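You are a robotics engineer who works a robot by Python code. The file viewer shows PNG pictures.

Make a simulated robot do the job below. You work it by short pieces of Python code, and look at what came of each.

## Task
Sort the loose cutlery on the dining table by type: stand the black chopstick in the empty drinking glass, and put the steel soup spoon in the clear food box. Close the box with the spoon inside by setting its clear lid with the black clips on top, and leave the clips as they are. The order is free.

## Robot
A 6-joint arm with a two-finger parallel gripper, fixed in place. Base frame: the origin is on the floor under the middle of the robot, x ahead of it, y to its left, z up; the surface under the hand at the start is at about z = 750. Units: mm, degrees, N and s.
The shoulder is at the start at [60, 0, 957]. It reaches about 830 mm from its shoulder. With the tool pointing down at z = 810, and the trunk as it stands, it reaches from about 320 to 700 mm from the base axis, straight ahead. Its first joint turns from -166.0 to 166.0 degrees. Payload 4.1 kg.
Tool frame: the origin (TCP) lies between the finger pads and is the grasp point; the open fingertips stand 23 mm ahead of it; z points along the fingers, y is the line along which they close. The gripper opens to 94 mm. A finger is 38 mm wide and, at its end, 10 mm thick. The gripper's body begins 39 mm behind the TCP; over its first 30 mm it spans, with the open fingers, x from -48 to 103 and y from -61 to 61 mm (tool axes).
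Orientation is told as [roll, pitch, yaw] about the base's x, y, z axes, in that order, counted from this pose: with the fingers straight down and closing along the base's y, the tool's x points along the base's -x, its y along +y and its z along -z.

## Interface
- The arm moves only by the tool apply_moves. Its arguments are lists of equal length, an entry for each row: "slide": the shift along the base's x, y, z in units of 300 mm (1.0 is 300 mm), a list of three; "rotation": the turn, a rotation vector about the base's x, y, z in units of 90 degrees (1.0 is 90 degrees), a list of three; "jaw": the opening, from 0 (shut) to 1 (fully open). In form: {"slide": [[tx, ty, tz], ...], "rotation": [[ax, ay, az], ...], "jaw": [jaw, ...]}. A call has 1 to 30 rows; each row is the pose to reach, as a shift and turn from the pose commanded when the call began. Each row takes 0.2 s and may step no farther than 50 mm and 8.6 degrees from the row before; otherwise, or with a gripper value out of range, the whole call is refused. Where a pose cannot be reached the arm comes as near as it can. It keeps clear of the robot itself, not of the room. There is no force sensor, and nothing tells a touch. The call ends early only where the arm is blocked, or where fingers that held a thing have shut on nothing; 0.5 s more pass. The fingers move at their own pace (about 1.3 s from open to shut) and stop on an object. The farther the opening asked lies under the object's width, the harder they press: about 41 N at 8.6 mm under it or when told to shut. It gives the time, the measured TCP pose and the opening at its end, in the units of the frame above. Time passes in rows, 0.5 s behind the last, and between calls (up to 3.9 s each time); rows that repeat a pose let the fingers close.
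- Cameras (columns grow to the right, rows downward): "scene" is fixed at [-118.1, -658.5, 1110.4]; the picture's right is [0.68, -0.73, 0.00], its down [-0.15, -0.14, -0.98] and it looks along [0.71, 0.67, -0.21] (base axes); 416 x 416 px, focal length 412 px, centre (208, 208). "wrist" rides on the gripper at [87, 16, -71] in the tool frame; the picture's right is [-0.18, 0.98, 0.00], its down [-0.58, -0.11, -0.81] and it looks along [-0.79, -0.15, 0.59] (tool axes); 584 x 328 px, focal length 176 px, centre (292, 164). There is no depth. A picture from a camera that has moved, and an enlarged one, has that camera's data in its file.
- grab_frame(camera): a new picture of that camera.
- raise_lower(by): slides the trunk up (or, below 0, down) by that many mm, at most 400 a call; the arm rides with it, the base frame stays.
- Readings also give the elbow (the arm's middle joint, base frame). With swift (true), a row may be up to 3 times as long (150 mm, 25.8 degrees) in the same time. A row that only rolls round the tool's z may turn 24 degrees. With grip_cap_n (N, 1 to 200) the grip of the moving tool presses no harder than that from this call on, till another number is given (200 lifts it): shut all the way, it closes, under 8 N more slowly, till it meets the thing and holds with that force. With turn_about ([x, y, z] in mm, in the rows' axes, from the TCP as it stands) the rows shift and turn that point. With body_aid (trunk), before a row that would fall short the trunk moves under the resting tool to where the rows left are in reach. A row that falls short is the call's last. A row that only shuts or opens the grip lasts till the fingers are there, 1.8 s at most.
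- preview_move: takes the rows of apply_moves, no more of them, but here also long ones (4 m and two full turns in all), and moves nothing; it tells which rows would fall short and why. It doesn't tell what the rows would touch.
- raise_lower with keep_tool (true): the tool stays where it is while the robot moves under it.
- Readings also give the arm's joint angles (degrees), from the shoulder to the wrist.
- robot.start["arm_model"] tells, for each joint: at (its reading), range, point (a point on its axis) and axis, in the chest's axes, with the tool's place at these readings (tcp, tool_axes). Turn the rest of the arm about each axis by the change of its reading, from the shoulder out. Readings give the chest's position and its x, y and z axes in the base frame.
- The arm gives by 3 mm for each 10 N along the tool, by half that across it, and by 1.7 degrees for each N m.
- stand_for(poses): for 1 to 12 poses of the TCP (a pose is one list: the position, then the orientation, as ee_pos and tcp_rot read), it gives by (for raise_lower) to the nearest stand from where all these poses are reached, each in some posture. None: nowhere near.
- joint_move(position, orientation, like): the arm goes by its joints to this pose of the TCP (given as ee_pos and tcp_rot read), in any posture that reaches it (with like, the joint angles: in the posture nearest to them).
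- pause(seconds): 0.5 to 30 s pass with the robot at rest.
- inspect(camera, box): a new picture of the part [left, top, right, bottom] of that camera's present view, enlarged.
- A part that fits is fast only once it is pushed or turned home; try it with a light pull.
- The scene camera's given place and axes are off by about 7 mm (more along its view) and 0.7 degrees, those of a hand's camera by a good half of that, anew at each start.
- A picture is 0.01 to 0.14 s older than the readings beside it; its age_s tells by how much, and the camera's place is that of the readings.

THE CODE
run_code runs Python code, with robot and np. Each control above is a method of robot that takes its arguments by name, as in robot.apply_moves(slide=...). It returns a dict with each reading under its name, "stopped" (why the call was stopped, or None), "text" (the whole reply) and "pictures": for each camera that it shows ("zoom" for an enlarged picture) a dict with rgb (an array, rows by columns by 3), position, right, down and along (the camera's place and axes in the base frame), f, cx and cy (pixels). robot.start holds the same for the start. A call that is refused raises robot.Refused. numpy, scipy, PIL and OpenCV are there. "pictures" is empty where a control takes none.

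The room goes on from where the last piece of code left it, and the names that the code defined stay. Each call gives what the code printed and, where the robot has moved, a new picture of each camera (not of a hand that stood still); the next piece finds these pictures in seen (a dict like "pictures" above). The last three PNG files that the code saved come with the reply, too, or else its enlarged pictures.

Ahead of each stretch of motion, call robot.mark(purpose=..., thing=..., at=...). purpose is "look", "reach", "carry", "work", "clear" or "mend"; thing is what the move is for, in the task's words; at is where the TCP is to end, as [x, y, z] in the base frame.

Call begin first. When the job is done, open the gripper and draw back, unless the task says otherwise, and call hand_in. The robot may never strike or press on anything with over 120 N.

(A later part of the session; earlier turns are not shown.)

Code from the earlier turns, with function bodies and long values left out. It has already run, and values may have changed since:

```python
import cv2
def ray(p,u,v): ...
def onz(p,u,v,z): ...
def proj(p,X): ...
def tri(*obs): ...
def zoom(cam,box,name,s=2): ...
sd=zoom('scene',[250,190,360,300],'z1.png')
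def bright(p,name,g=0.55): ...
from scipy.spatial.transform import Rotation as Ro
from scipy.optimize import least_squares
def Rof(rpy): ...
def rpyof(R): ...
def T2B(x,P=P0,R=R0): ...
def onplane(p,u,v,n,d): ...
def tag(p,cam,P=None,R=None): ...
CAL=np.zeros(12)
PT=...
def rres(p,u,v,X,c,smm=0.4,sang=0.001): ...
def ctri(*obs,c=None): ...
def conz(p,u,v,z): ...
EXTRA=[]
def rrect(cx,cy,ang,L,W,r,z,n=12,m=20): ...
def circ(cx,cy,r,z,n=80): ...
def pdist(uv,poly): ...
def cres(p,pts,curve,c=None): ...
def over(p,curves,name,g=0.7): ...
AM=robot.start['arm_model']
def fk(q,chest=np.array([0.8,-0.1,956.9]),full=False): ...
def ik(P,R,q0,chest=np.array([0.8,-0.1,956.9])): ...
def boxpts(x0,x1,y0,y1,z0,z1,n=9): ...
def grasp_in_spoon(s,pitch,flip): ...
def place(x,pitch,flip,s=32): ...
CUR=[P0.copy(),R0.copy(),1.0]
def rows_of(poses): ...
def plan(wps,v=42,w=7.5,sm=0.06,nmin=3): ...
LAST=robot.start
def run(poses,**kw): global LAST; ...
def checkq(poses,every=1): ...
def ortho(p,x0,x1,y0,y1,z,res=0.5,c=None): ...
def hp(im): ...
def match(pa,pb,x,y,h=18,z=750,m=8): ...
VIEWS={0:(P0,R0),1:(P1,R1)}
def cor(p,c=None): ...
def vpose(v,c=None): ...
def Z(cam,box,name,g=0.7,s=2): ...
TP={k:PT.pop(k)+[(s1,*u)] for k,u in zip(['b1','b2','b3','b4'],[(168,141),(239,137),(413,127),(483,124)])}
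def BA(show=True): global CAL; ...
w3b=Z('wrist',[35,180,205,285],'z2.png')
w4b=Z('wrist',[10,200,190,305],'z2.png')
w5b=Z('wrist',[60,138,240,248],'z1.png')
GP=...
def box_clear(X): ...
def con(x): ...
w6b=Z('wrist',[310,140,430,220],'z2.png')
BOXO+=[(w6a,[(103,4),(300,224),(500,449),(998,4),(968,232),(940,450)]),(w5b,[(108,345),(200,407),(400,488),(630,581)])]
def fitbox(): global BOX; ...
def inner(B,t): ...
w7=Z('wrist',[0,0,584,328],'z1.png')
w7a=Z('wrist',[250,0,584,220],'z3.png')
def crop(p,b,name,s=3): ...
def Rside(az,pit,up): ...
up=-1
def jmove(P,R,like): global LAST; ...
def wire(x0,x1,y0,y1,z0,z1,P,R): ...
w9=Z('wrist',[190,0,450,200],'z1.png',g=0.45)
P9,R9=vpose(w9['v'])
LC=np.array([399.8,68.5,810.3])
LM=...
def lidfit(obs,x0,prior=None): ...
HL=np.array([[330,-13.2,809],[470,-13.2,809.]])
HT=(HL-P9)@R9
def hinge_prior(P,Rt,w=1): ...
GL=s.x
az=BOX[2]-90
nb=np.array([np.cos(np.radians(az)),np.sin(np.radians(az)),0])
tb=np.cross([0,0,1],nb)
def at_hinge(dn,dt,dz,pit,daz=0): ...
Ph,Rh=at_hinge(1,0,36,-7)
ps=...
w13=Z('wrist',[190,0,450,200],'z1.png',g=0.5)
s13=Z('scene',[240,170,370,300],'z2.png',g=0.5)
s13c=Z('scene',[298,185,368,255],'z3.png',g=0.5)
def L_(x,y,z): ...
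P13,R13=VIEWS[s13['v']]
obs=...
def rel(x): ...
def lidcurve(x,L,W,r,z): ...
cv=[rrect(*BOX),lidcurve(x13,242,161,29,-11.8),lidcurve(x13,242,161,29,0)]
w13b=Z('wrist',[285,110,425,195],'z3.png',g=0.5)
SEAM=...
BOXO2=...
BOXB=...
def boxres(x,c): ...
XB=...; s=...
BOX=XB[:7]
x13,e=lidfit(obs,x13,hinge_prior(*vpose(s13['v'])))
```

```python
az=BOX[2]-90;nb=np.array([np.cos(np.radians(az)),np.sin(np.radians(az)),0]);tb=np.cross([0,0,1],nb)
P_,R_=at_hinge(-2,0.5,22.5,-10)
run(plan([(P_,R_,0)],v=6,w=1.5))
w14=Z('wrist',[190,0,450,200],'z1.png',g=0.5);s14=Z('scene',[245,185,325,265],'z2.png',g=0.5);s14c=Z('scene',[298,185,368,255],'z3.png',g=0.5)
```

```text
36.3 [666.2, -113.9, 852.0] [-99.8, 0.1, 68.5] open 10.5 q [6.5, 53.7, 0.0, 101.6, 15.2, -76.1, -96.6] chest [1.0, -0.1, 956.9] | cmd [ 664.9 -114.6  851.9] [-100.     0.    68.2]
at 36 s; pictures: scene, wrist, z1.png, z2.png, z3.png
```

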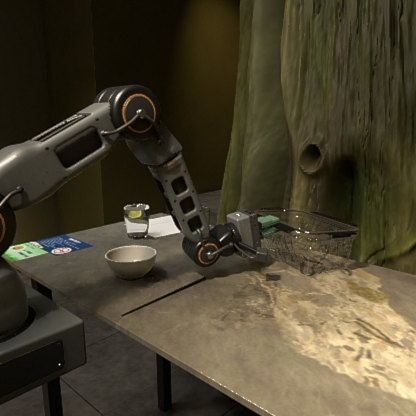

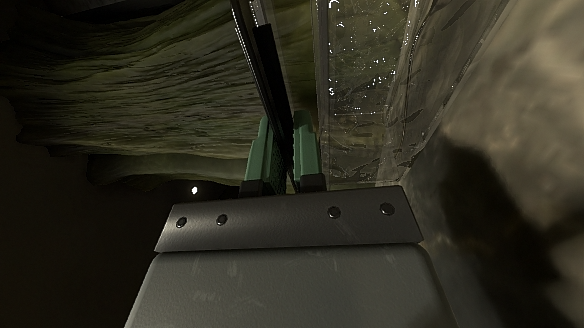

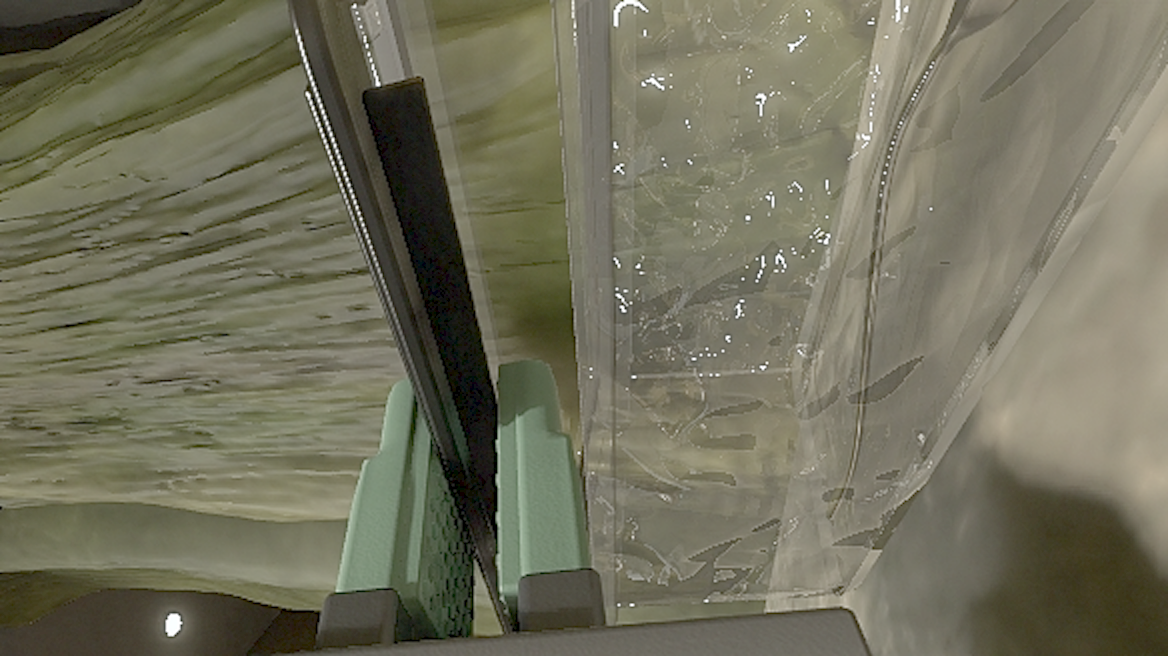

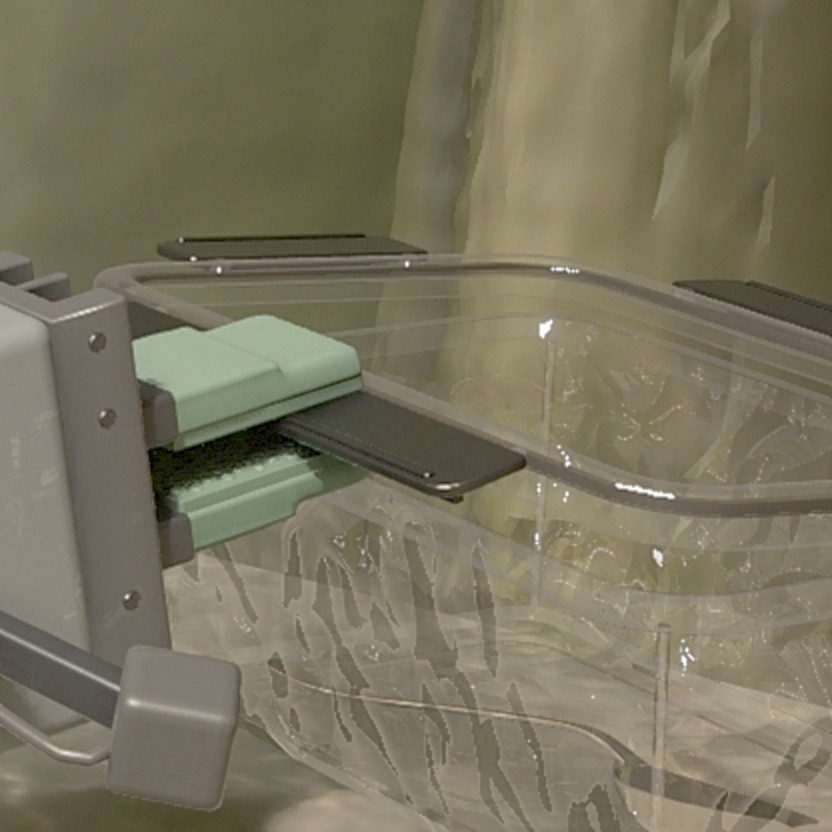

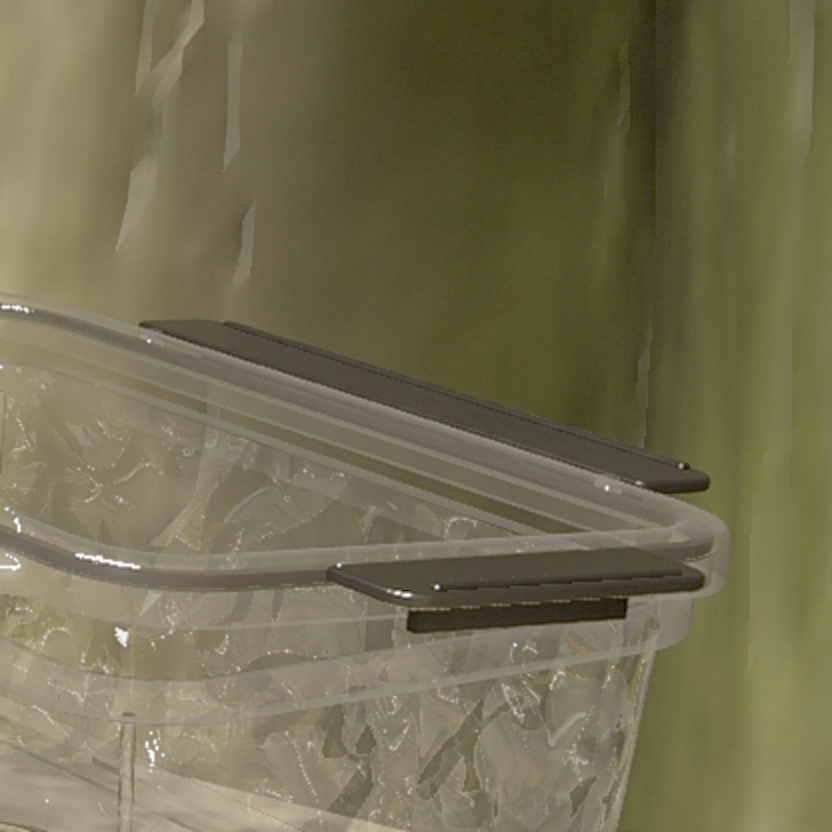

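```python
P14,R14=VIEWS[s14['v']]
obs=[(L_(71.4,102.8,1.3),s14c,683,466),(L_(-71.4,102.8,1.3),s14c,226,324),(L_(143.9,-28.7,1.3),s14c,437,587),(L_(136.4,-25.3,-9.7),s14c,418,633),(L_(136.4,25.3,-9.7),s14c,626,618),(L_(124,-37,0),s14c,328,569),(L_(-79.5,84.3,0),s14c,140,322),(L_(-143.9,-28.7,1.3),s14,181,240),(L_(-143.9,28.7,1.3),s14,361,236),(L_(-124,37,0),s14,427,251)]
HT2=HT+[0,0,0.8]
def hp2(P,Rt,w=2): return lambda x,R: w*((HL-LC)@R.T+x[:3]-(HT2@Rt.T+P)).ravel()
x14,e=lidfit(obs,x13,hp2(P14,R14));print(np.round(x14,2).tolist(),e,'rel',rel(x14))
x,e=lidfit(obs,x13);print('scene only',np.round(x,2).tolist(),e,'rel',rel(x))
print('cam-based',w14['position']-R14@(R9.T@(w9['position']-P9)),P14,fk(LAST['joint angles'])[0])
cv=[rrect(*BOX),lidcurve(x14,243,162,28,-11.8)]
over(s14c,cv,'z1.png',0.5);over(s14,cv,'z2.png',0.5)
crop(s14c,[520,440,780,700],'z3.png')
```

```text
[762.92, -152.55, 854.09, -4.41, -0.15, -111.77] [0.6 0.5 1.2 1.6 1.5 1.6 0.6 0.7 1.  0.6] rel [0.48, 1.18, 19.86, 0.01]
scene only [764.87, -152.66, 853.51, -4.34, -0.12, -111.5] [0.2 0.3 0.3 0.2 0.3 0.1 0.2 0.2 0.5 0.6] rel [2.33, 1.81, 19.28, 0.28]
cam-based [ 667.7 -117.   853.7] [ 666.2 -113.9  852. ] [ 666.9 -114.5  852.3]
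at 36 s; pictures: z1.png, z2.png, z3.png
```

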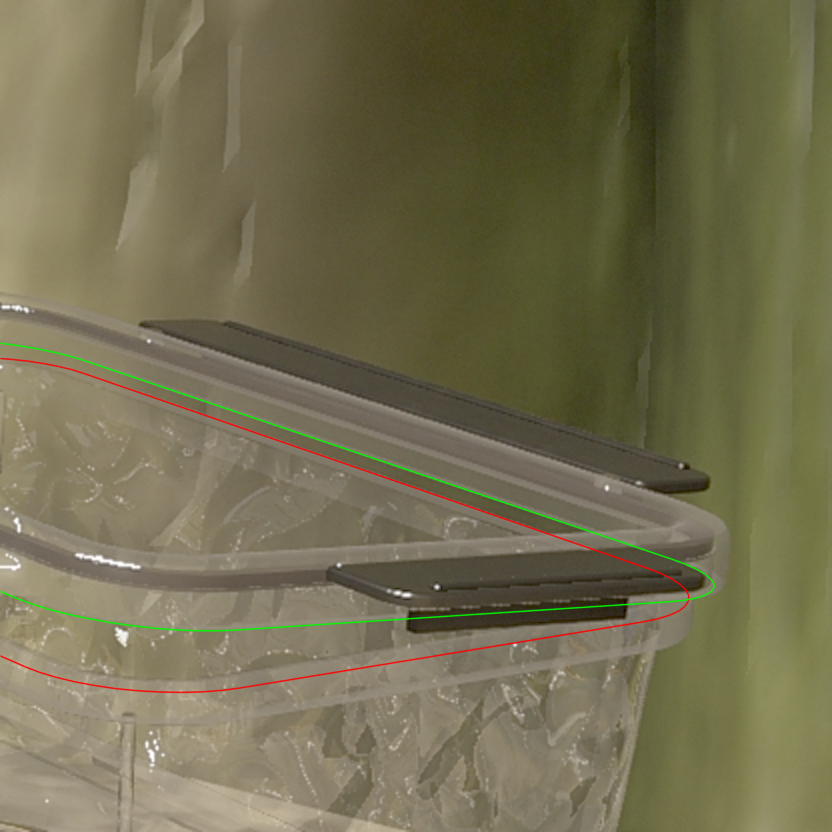

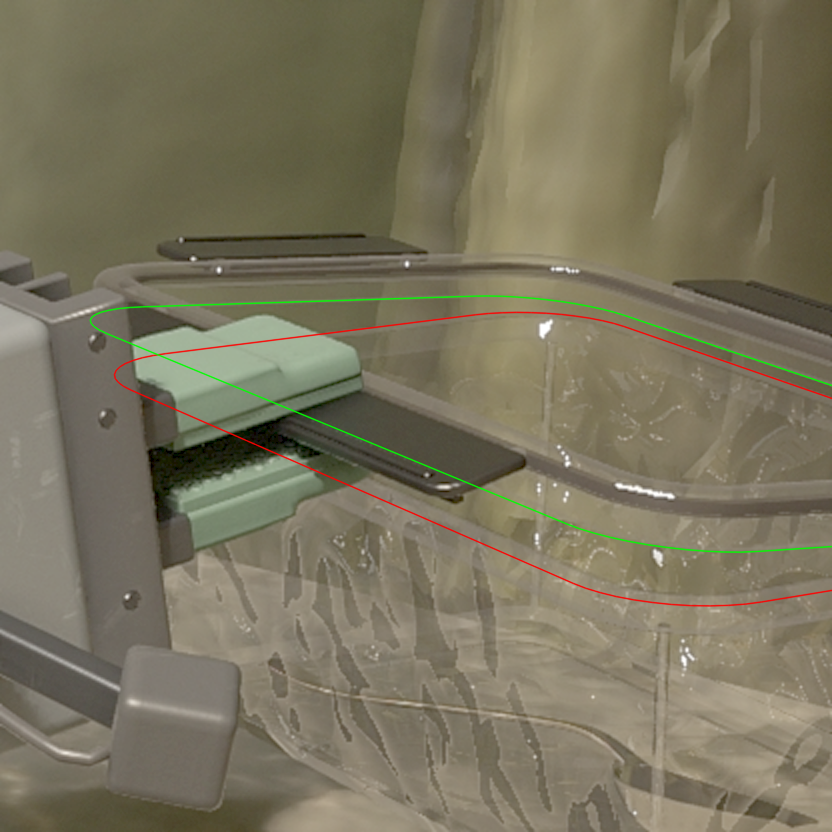

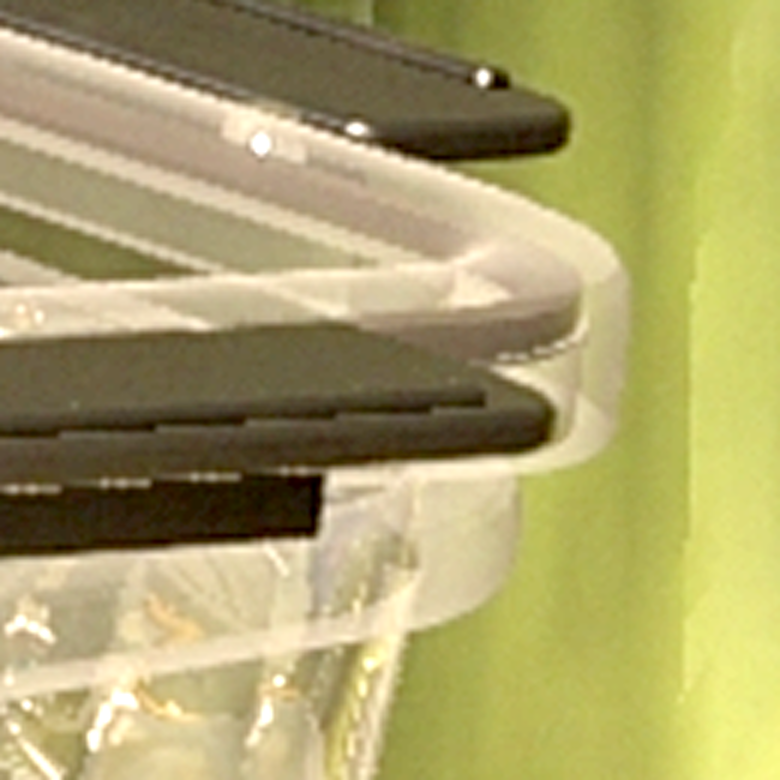

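```python
ps=plan([(*at_hinge(-2.2,0.2,11.5,-9),0),(*at_hinge(-2.8,0,3,3.5),0)],v=4,w=2.5,sm=0.05)
run(ps)
w15=Z('wrist',[190,0,450,200],'z1.png',g=0.5);s15=Z('scene',[245,185,325,265],'z2.png',g=0.5);s15c=Z('scene',[298,185,368,255],'z3.png',g=0.5)
```

```text
38.6 [662.5, -113.5, 836.1] [-86.6, -0.1, 68.3] open 10.5 q [6.3, 49.2, 0.0, 104.5, 17.8, -61.2, -97.8] chest [0.8, -0.1, 956.9] | cmd [ 663.  -114.4  837.5] [-86.5  -0.   68.2]
at 39 s; pictures: scene, wrist, z1.png, z2.png, z3.png
```

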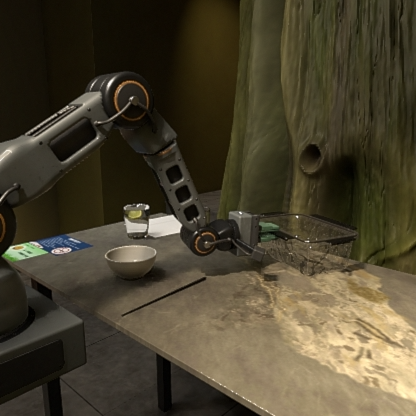

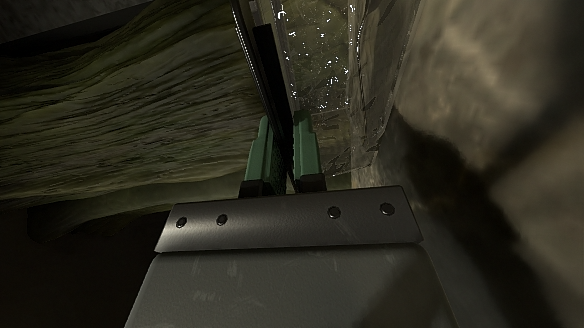

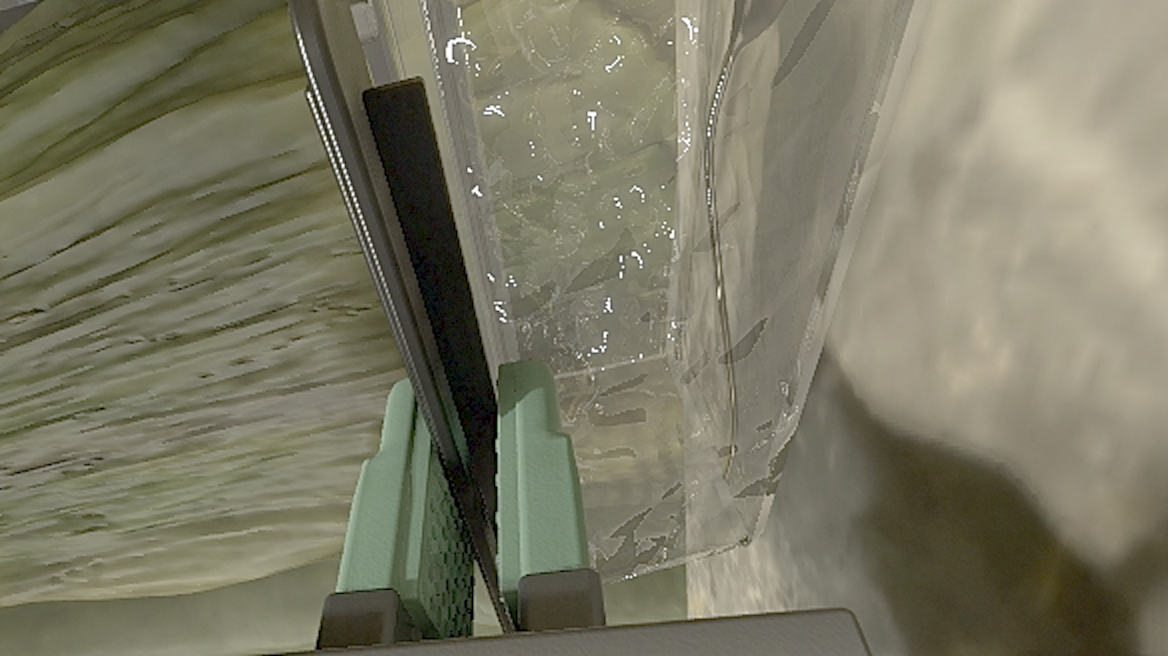

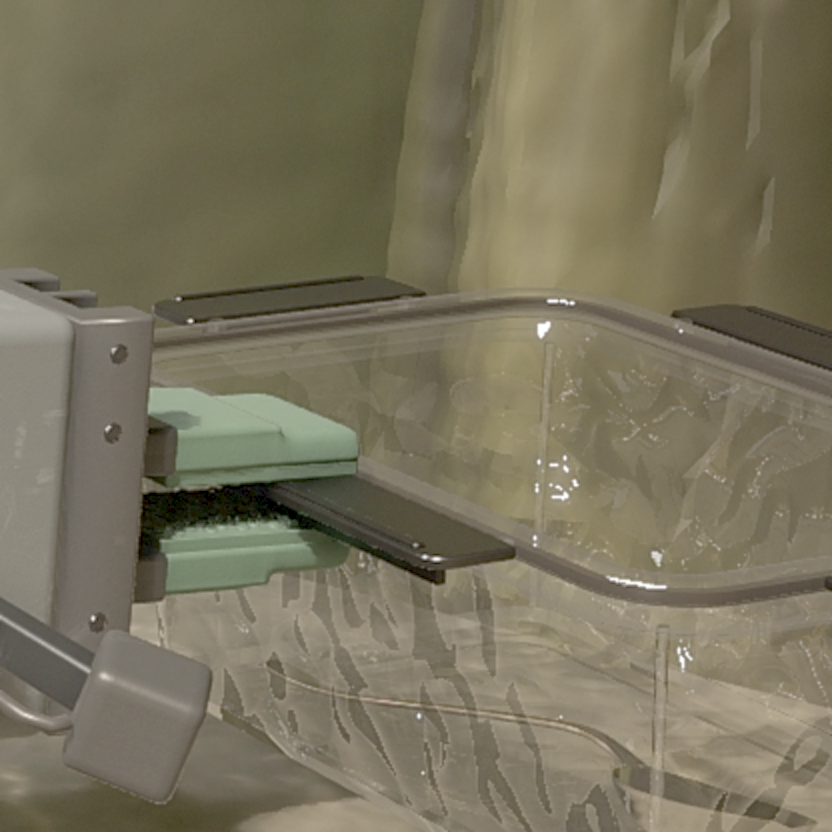

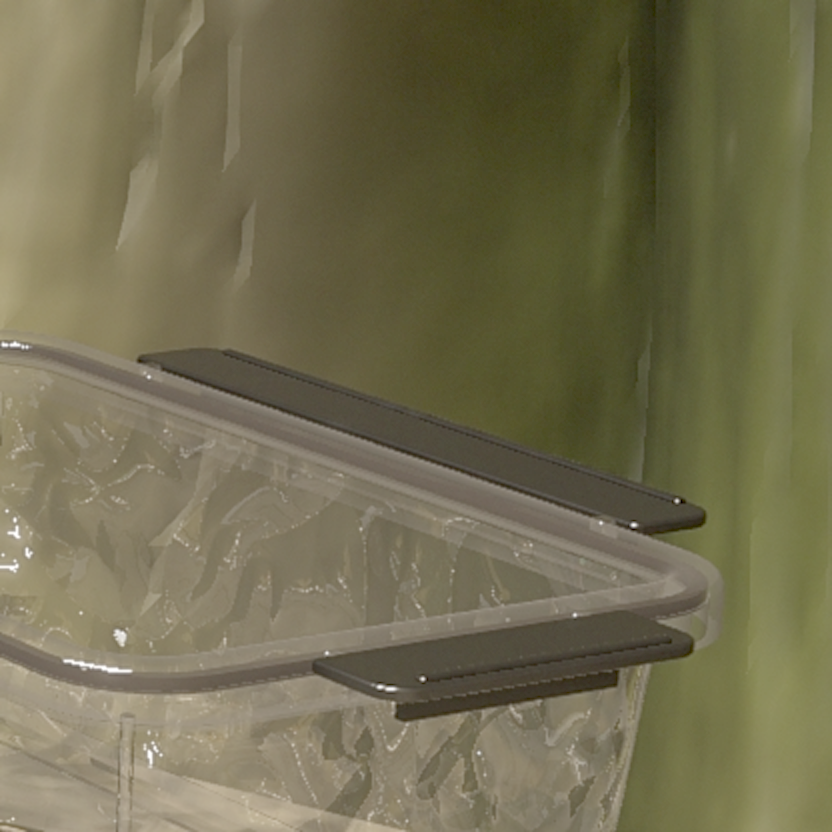

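```python
P15,R15=VIEWS[s15['v']]
obs=[(L_(71.4,102.8,1.3),s15c,678,500),(L_(-71.4,102.8,1.3),s15c,224,352),(L_(143.9,-28.7,1.3),s15c,423,679),(L_(136.4,-25.3,-9.7),s15c,406,721),(L_(136.4,25.3,-9.7),s15c,616,686),(L_(124,-37,0),s15c,313,662),(L_(-79.5,84.3,0),s15c,138,356),(L_(-143.9,-28.7,1.3),s15,178,298),(L_(-143.9,28.7,1.3),s15,359,278),(L_(-124,37,0),s15,426,292)]
x15,e=lidfit(obs,x14,hp2(P15,R15,1));print(np.round(x15,2).tolist(),e,'rel',rel(x15))
x,e=lidfit(obs,x14);print('scene only',np.round(x,2).tolist(),e,'rel',rel(x))
crop(s15c,[520,480,780,740],'z3.png')
```

```text
[760.64, -153.53, 839.86, 0.08, 0.02, -112.02] [0.2 0.5 0.7 0.8 0.5 0.7 0.1 0.4 0.7 0.7] rel [-1.27, -0.58, 5.63, -0.23]
scene only [764.65, -151.88, 838.84, -0.08, 0.13, -111.81] [0.  0.4 0.1 0.2 0.2 0.2 0.1 0.2 0.4 0.5] rel [1.83, 2.44, 4.61, -0.03]
at 39 s; pictures: z3.png
```

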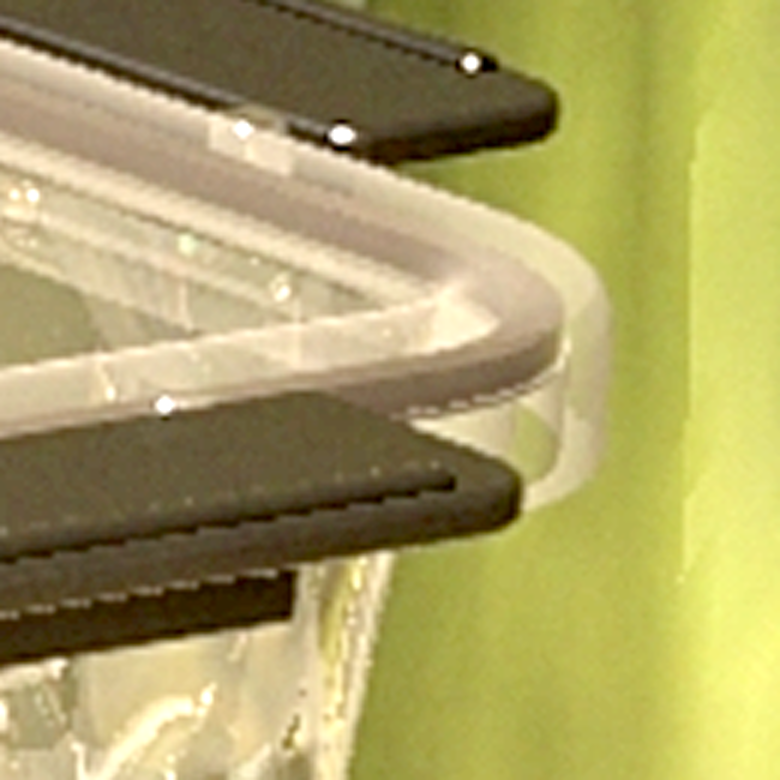

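```python
P_,R_=CUR[0].copy(),CUR[1].copy()
Pr=P_-55*R_[:,2]
robot.mark(purpose='clear',thing='clear lid with the black clips',at=Pr.tolist())
CUR[2]=0.27
run([(P_,R_,0.27)]+plan([(Pr,R_,0.27)],v=22))
s16=Z('scene',[240,180,370,310],'z1.png',g=0.5);s16c=Z('scene',[298,185,368,255],'z2.png',g=0.5);s16b=Z('scene',[245,185,325,265],'z3.png',g=0.5)
ck=ctri(*PT['chop'])[0];cn=ctri(*PT['thin'])[0]+[0,1.2,0];cd=ck-cn;cd[2]=0;CL=np.linalg.norm(cd);cd/=CL;cyaw=np.degrees(np.arctan2(cd[1],cd[0]));print(ck,cn,CL,cyaw)
Pc=ck-135*cd;Pc[2]=774;Rc=Rof([0,0,cyaw])
def Rglass(azg,lean):
    a=np.radians(azg);p=np.radians(lean)
    z=np.array([np.cos(a)*np.cos(p),np.sin(a)*np.cos(p),-np.sin(p)]);x=np.array([np.cos(a)*np.sin(p),np.sin(a)*np.sin(p),np.cos(p)])
    return np.c_[x,np.cross(z,x),z]
sv=list(CUR);CUR[:]=[Pc,Rc,0];qc,_=ik(Pc,Rc,AM['at']);print(qc)
for azg in (55,70):
    Rq=Rglass(azg,9);ng=np.array([np.cos(np.radians(azg)),np.sin(np.radians(azg)),0]);Pq=np.r_[GL[:2],763]+22.5*ng-Rq@[-135,0,21]
    q=qc;print(azg)
    for i,(p,r,j) in enumerate(plan([(Pc+[0,0,100],Rc,0),(Pq+[0,0,110],Rq,0),(Pq,Rq,0)],sm=0)):
        q,e=ik(p,r,q)
        if i%3==0: print(p,q,round(e,1))
    print(p,q,e)
CUR[:]=sv
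```

```text
40.6 [611.9, -94.3, 841.3] [-86.5, -0.1, 68.3] open 25.3 q [4.1, 43.9, 0.0, 116.6, 19.1, -67.9, -96.3] chest [0.8, -0.1, 956.9] | cmd [612.  -94.  840.8] [-86.5  -0.   68.2]
[500.2 -66.  756. ] [271.2 -73.  752.5] 229.03837805155558 1.7481112115080268
[ 13.   19.    0.  135.8   0.   25.2 -14.7]
55
[365.2 -70.2 784.4] [ 13.   17.1   0.  135.8   0.   27.1 -14.7] 0.0
[376.1 -62.4 878.2] [ 12.4   4.6   0.  129.8   3.2  47.5 -13.2] 0.0
[431.8 -22.7 899.7] [ 10.9  14.    0.  114.8  18.   61.6  -3.4] 0.0
[487.4  16.9 921.2] [ 10.   22.5   0.  102.2  32.8  71.2   9.3] 0.0
[543.1  56.6 942.7] [ 8.6 29.6  0.  92.5 48.5 75.2 23.7] 0.0
[598.8  96.2 964.2] [ 6.1 34.9  0.  85.6 64.9 73.1 38. ] 0.0
[654.4 135.9 985.7] [ 2.3 39.   0.  80.6 81.7 65.5 50.7] 0.0
[ 710.1  175.5 1007.1] [-3.1 42.8  0.  74.8 98.7 53.2 61.2] 0.0
[716.5 180.1 910. ] [ -3.8  52.6   0.   75.7 108.7  54.3  48.8] 0.0
[716.5 180.1 899.6] [ -3.8  53.7   0.   75.6 109.4  54.7  47.7] 2.55864601841996e-12
70
[365.2 -70.2 784.2] [ 13.   17.1   0.  135.8   0.   27.1 -14.7] 0.0
[375.7 -62.5 878.1] [ 12.3   4.7   0.  129.8   2.6  47.6 -13.1] 0.0
[433.9 -19.9 900.9] [  9.9  15.3   0.  112.9  16.3  64.   -2.4] 0.0
[492.1  22.6 923.7] [ 8.6 25.2  0.  97.7 30.4 76.2 11.2] 0.0
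[550.3  65.2 946.5] [ 7.2 34.   0.  84.9 45.8 82.7 27.2] 0.0
[608.5 107.8 969.4] [ 5.  41.1  0.  74.9 62.1 82.4 44. ] 0.0
[666.7 150.3 992.2] [ 1.6 46.8  0.  66.9 78.  75.6 59.6] 0.0
[711.2 182.9 980.9] [-1.8 52.6  0.  62.2 90.8 66.5 66.7] 0.0
[711.2 182.9 899.6] [-1.8 60.2  0.  62.9 94.3 66.8 57.8] 0.0
[711.2 182.9 899.6] [-1.8 60.2  0.  62.9 94.3 66.8 57.8] 3.993667895702972e-12
at 41 s; pictures: scene, wrist, z1.png, z2.png, z3.png
```

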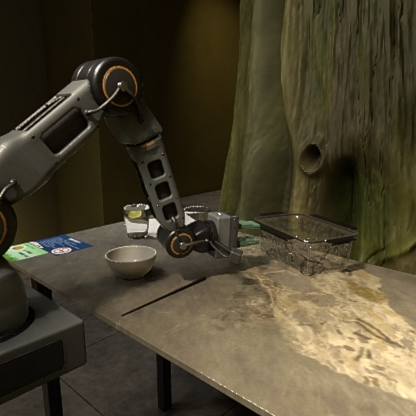

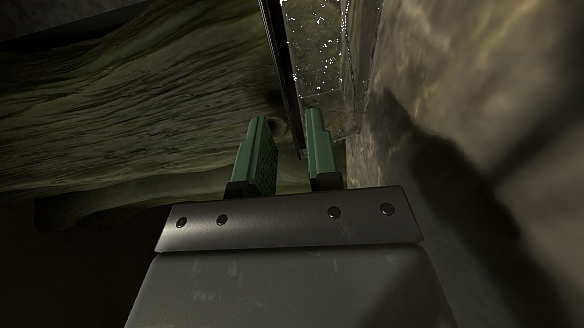

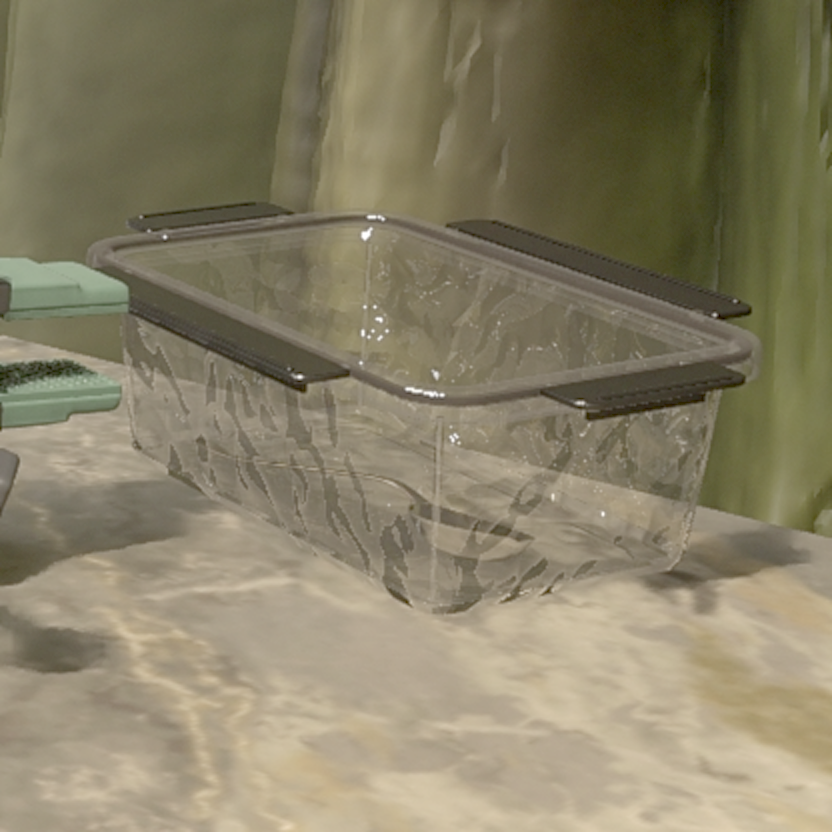

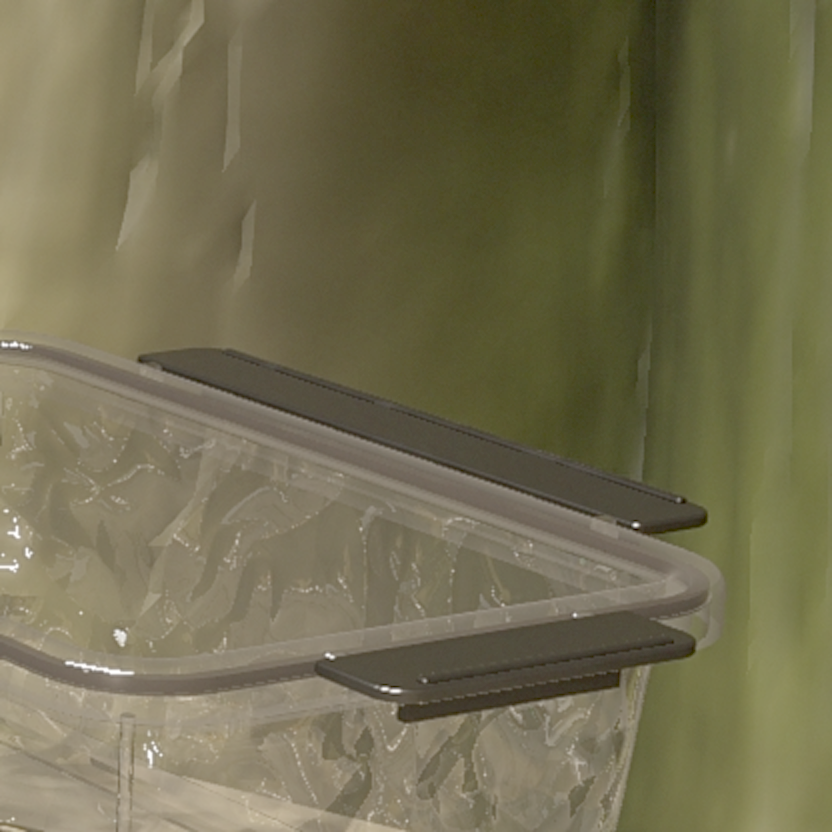

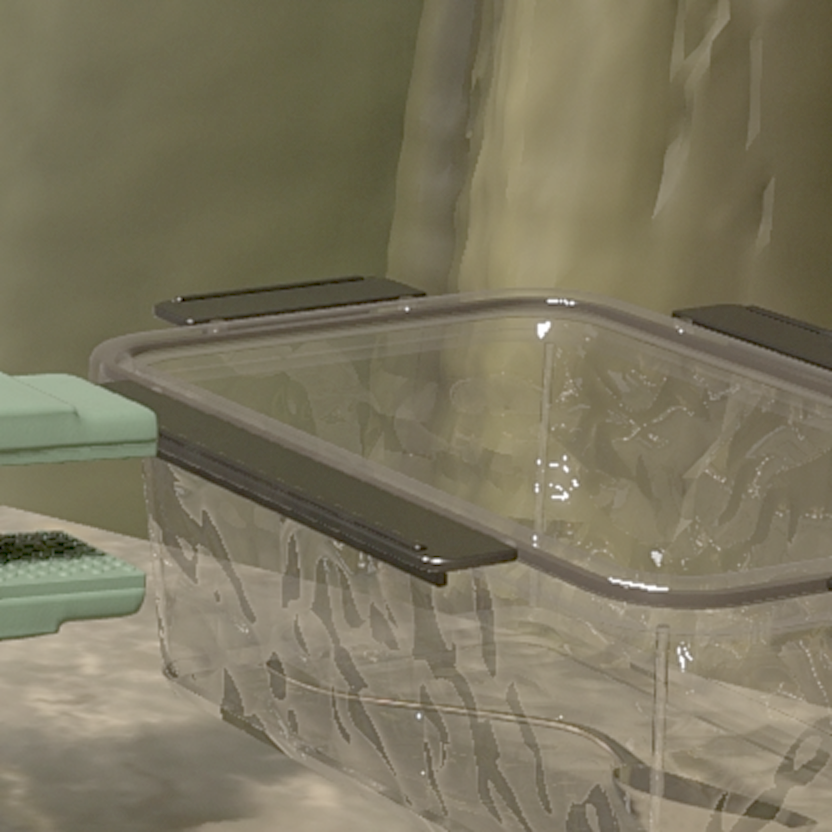

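```python
GP2=np.vstack([GP,boxpts(-48,-25,-17,17,-72,-39)])
qa=np.array(LAST['joint angles'])
for h in (60,100,130):
    qb,_=ik(Pc+[0,0,h],Rc,qc);print(h,[int((GP2@fk(qa+(qb-qa)*t)[1].T+fk(qa+(qb-qa)*t)[0])[:,2].min()) for t in np.linspace(0,1,11)])
qb,_=ik(Pc+[0,0,45],Rc,qc)
N=21;ps=[]
for i in range(1,N+1):
    t=i/N;sp=np.minimum(1,np.minimum((np.arange(N)+.5)/2.5,(N-np.arange(N)-.5)/2.5));t=sp[:i].sum()/sp.sum()
    q=qa+(qb-qa)*t;b=4*t*(1-t);q[1]-=9*b;q[3]-=2*b
    p,r=fk(q);p=p+(1-t)*(CUR[0]-fk(qa)[0]);r=Ro.from_matrix(r).as_matrix();ps.append((p,r,0.27))
    G=GP2@r.T+p;print(q,p,int(G[:,2].min()),int(G[:,1].max()),round(np.degrees(Ro.from_matrix(r@(ps[-2][1] if i>1 else CUR[1]).T).magnitude()),1))
ps[-1]=(Pc+[0,0,45],Rc,0.27)
print(robot.preview_move(**rows_of(ps))['text'])
```

```text
60 [793, 790, 786, 781, 775, 773, 774, 778, 786, 797, 810]
100 [793, 794, 795, 793, 793, 795, 800, 808, 819, 833, 850]
130 [793, 797, 801, 802, 806, 811, 819, 830, 844, 861, 880]
[  4.2  43.2   0.  116.7  18.9 -66.8 -95.4] [612.8 -94.  844.1] 797 -5 1.1
[  4.5  41.    0.  117.1  18.3 -63.5 -92.8] [614.8 -93.9 853.3] 806 -4 3.3
[  5.   37.6   0.  117.7  17.3 -58.1 -88.4] [616.2 -93.5 866.9] 820 -4 5.5
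[  5.4  34.4   0.  118.4  16.2 -52.6 -84. ] [615.5 -92.8 878.1] 831 -4 5.4
[  5.9  31.3   0.  119.1  15.2 -47.2 -79.6] [612.8 -91.9 887. ] 836 -4 5.4
[  6.4  28.5   0.  119.9  14.2 -41.7 -75.2] [608.1 -90.8 893.5] 840 -5 5.4
[  6.9  25.9   0.  120.7  13.1 -36.2 -70.9] [601.5 -89.6 897.5] 843 -6 5.5
[  7.3  23.5   0.  121.6  12.1 -30.8 -66.5] [593.2 -88.2 899.2] 845 -7 5.5
[  7.8  21.4   0.  122.5  11.1 -25.3 -62.1] [583.1 -86.9 898.8] 846 -8 5.7
[  8.3  19.4   0.  123.4  10.1 -19.9 -57.7] [571.3 -85.5 896.2] 847 -9 5.8
[  8.8  17.6   0.  124.5   9.  -14.4 -53.3] [557.7 -84.1 891.8] 847 -11 6.0
[  9.2  16.1   0.  125.5   8.   -8.9 -48.9] [542.4 -82.7 885.7] 846 -13 6.2
[  9.7  14.7   0.  126.6   7.   -3.5 -44.5] [525.4 -81.3 878.3] 840 -15 6.4
[ 10.2  13.6   0.  127.7   6.    2.  -40.1] [506.6 -79.9 869.8] 833 -15 6.6
[ 10.7  12.7   0.  128.9   4.9   7.4 -35.8] [486.1 -78.4 860.7] 825 -16 6.8
[ 11.1  11.9   0.  130.2   3.9  12.9 -31.4] [463.8 -76.9 851.2] 818 -16 7.1
[ 11.6  11.4   0.  131.5   2.9  18.4 -27. ] [439.9 -75.4 841.7] 811 -17 7.3
[ 12.1  11.1   0.  132.8   1.8  23.8 -22.6] [414.5 -73.7 832.7] 804 -18 7.6
[ 12.6  11.    0.  134.2   0.8  29.3 -18.2] [387.6 -71.8 824.6] 799 -19 7.8
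[ 12.9  11.    0.  135.    0.2  32.5 -15.6] [370.9 -70.6 820.3] 796 -20 4.8
[ 13.   11.1   0.  135.3   0.   33.6 -14.7] [365.2 -70.2 819. ] 795 -20 1.6
every row is in reach
at 41 s; pictures: scene, wrist
```

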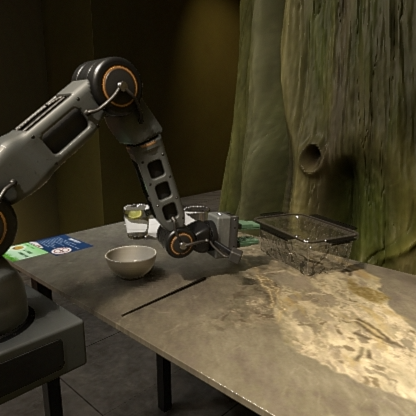

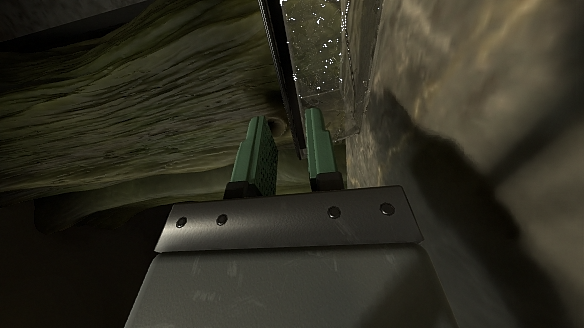

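```python
robot.mark(purpose='reach',thing='black chopstick',at=Pc.tolist())
qb,_=ik(Pc+[0,0,80],Rc,qc)
jmove(Pc+[0,0,80],Rc,qb)
w17=Z('wrist',[190,0,450,200],'z1.png',g=0.6);s17=Z('scene',[100,220,220,340],'z2.png',g=0.6)
```

```text
time_s: 43.4
ee_pos: [364.2, -70.0, 853.5]
tcp_rot: [-0.1, -0.2, 2.0]
opening: 25.3
joint angles: [13.0, 5.6, 0.0, 134.1, 0.0, 40.1, -14.8]
elbow: [123.1, -13.9, 1263.4]
trunk travel left (down, up): [-387.0, 203.0]
chest position: [0.8, -0.1, 956.9]
chest axes: [[1.0, 0.0, 0.0001], [0.0, 1.0, 0.0], [-0.0001, 0.0, 1.0]]
at 43 s; pictures: scene, wrist, z1.png, z2.png
```

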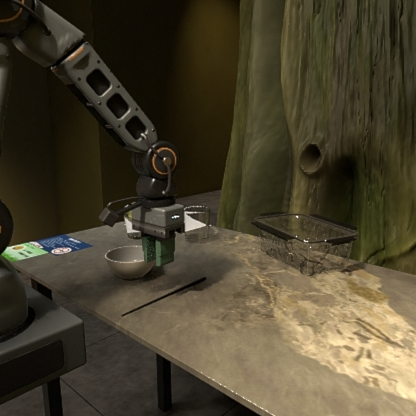

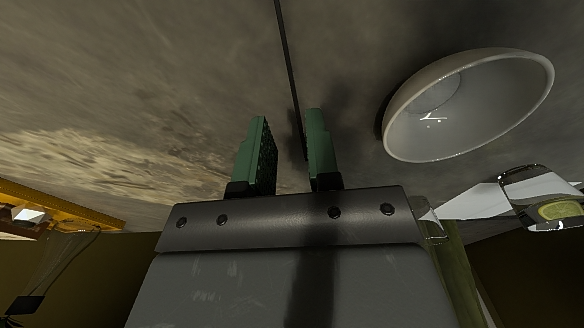

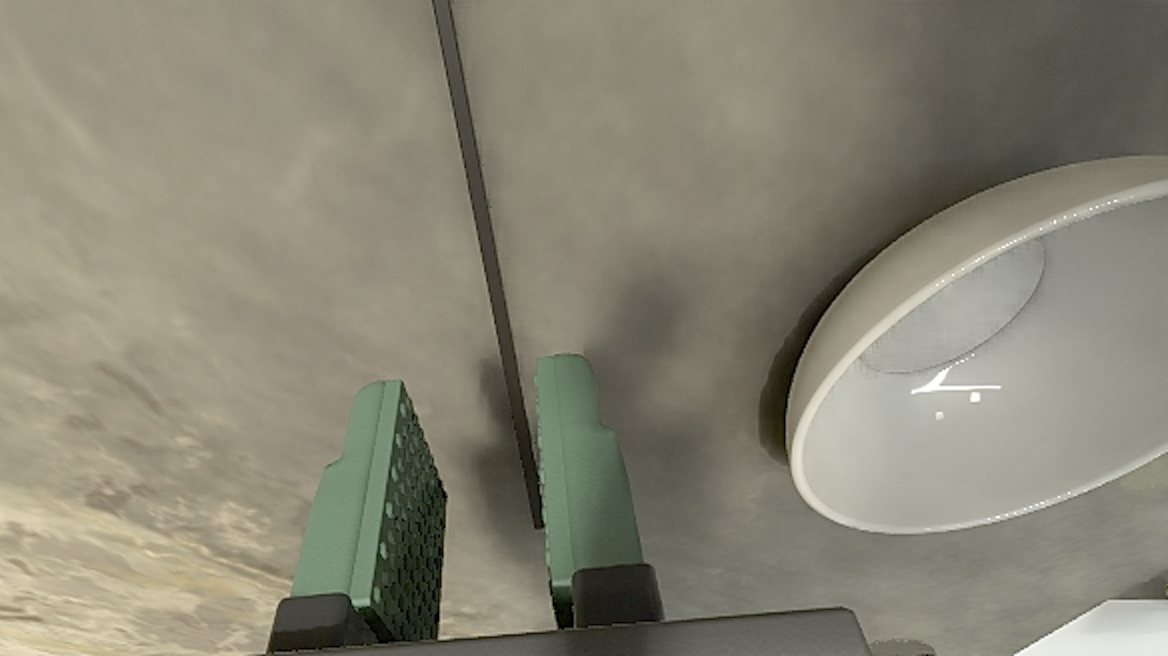

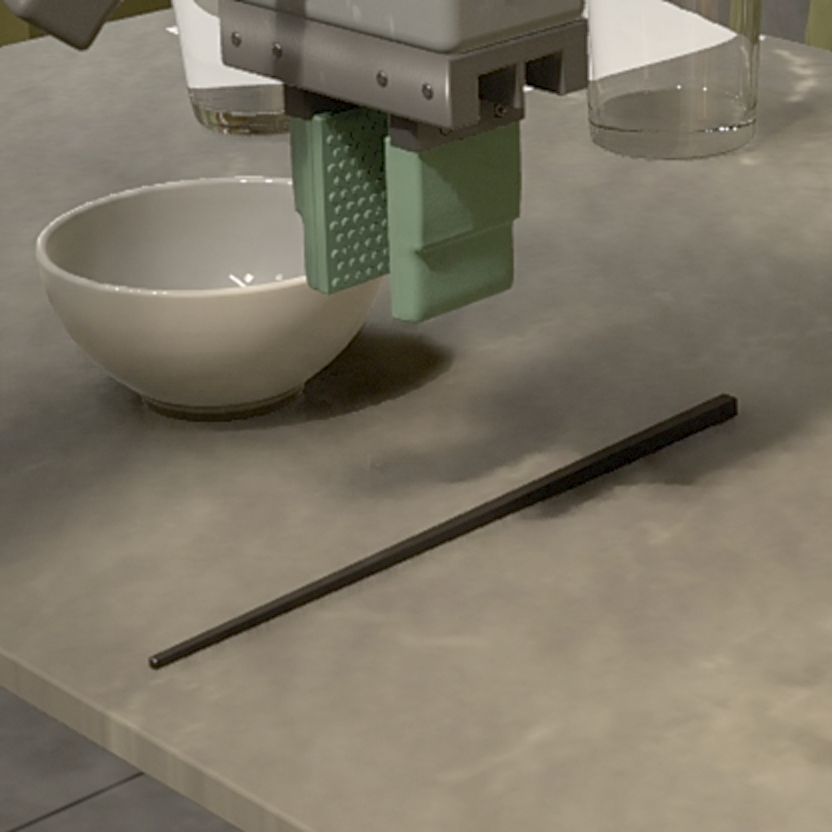

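```python
g=cv2.cvtColor(w17['rgb'],cv2.COLOR_RGB2GRAY).astype(float)
for v in (10,100,200,260,320):
    u0=int(441+v*0.186);row=g[v-1:v+2,u0-25:u0+25].mean(0);th=(row[:8].mean()+row.min())/2;i=np.where(row<th)[0]
    a=conz(w17,u0-25+i[0],v,754.5);b=conz(w17,u0-25+i[-1]+1,v,754.5);X=(a+b)/2;print(X,'w',round(b[1]-a[1],1),'lat',round((X-ck)@np.cross([0,0,1],cd),1))
print(conz(w17,539,528,756))
w17b=Z('wrist',[385,175,505,255],'z1.png',g=0.6);s17b=Z('scene',[160,190,230,260],'z2.png')
print(robot.preview_move(**rows_of(plan([(Pc,Rc,0.2)],v=25)))['text'])
```

```text
[308.5 -72.3 754.5] w 3.9 lat -0.4
[325.3 -71.8 754.5] w 4.4 lat -0.4
[348.8 -70.9 754.5] w 5.2 lat -0.2
[366.  -70.5 754.5] w 5.1 lat -0.3
[386.6 -69.8 754.5] w 5.2 lat -0.3
[499.9 -67.2 756. ]
every row is in reach
at 43 s; pictures: scene, wrist, z1.png, z2.png
```

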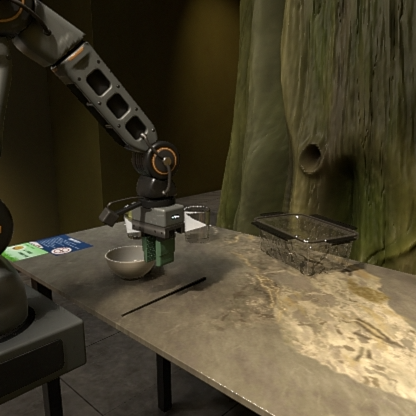

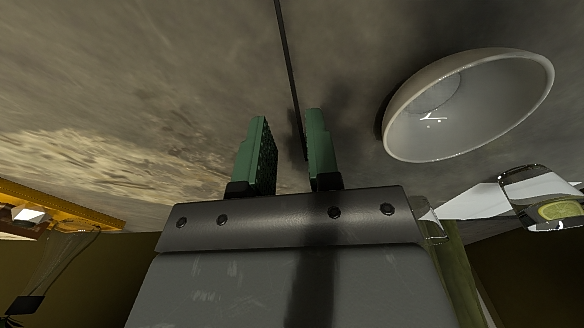

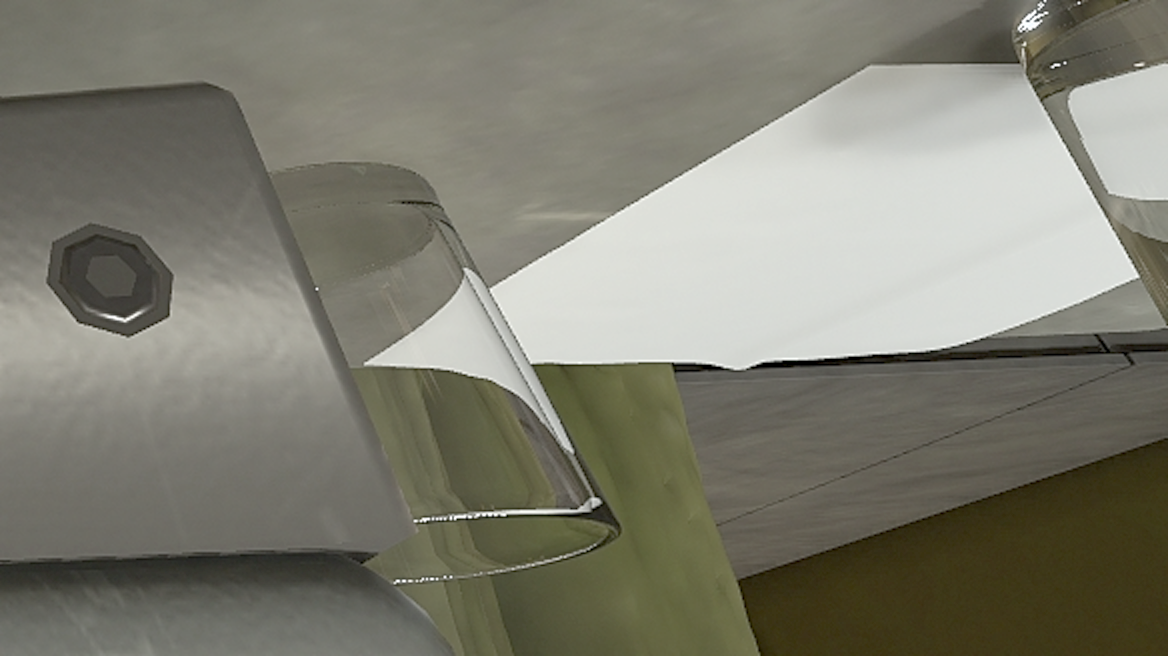

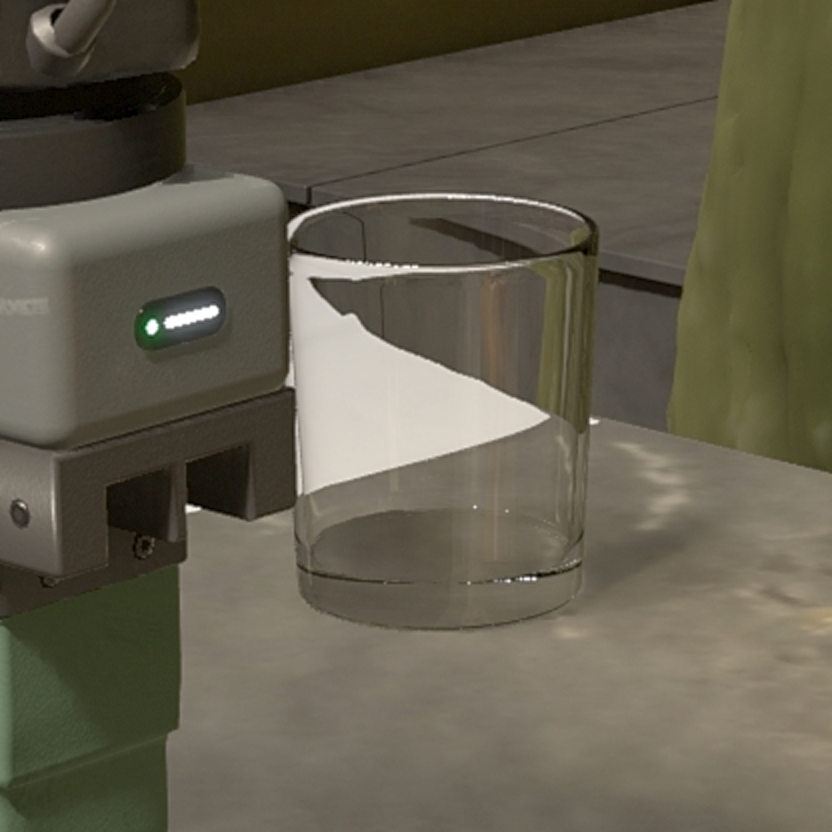

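```python
Pc=ck-132*cd;Pc[1]-=0.3;Pc[2]=773.9
robot.mark(purpose='reach',thing='black chopstick',at=Pc.tolist())
r=run(plan([(Pc,Rc,0.2)],v=24),grip_cap_n=7)
if r['ee_pos'][2]<775.0 and abs(r['ee_pos'][1]-Pc[1])<2:
    run([(Pc,Rc,0.0)],grip_cap_n=7)
w18=Z('wrist',[190,0,450,200],'z1.png',g=0.6);s18=Z('scene',[115,250,215,350],'z2.png',g=0.6)
```

```text
45.0 [367.3, -70.4, 772.6] [-0.1, -0.1, 2.0] open 19.5 q [13.0, 19.4, 0.0, 135.2, -0.1, 25.2, -14.9] chest [0.9, -0.1, 956.9] | cmd [368.2 -70.4 773.9] [0.  0.  1.7]
46.3 [367.2, -71.3, 774.0] [-0.1, -0.3, 2.0] open 4.0 q [13.0, 19.3, 0.0, 135.2, -0.1, 25.3, -14.9] chest [0.7, -0.1, 956.9] | cmd [368.2 -70.4 773.9] [0.  0.  1.7]
at 46 s; pictures: scene, wrist, z1.png, z2.png
```

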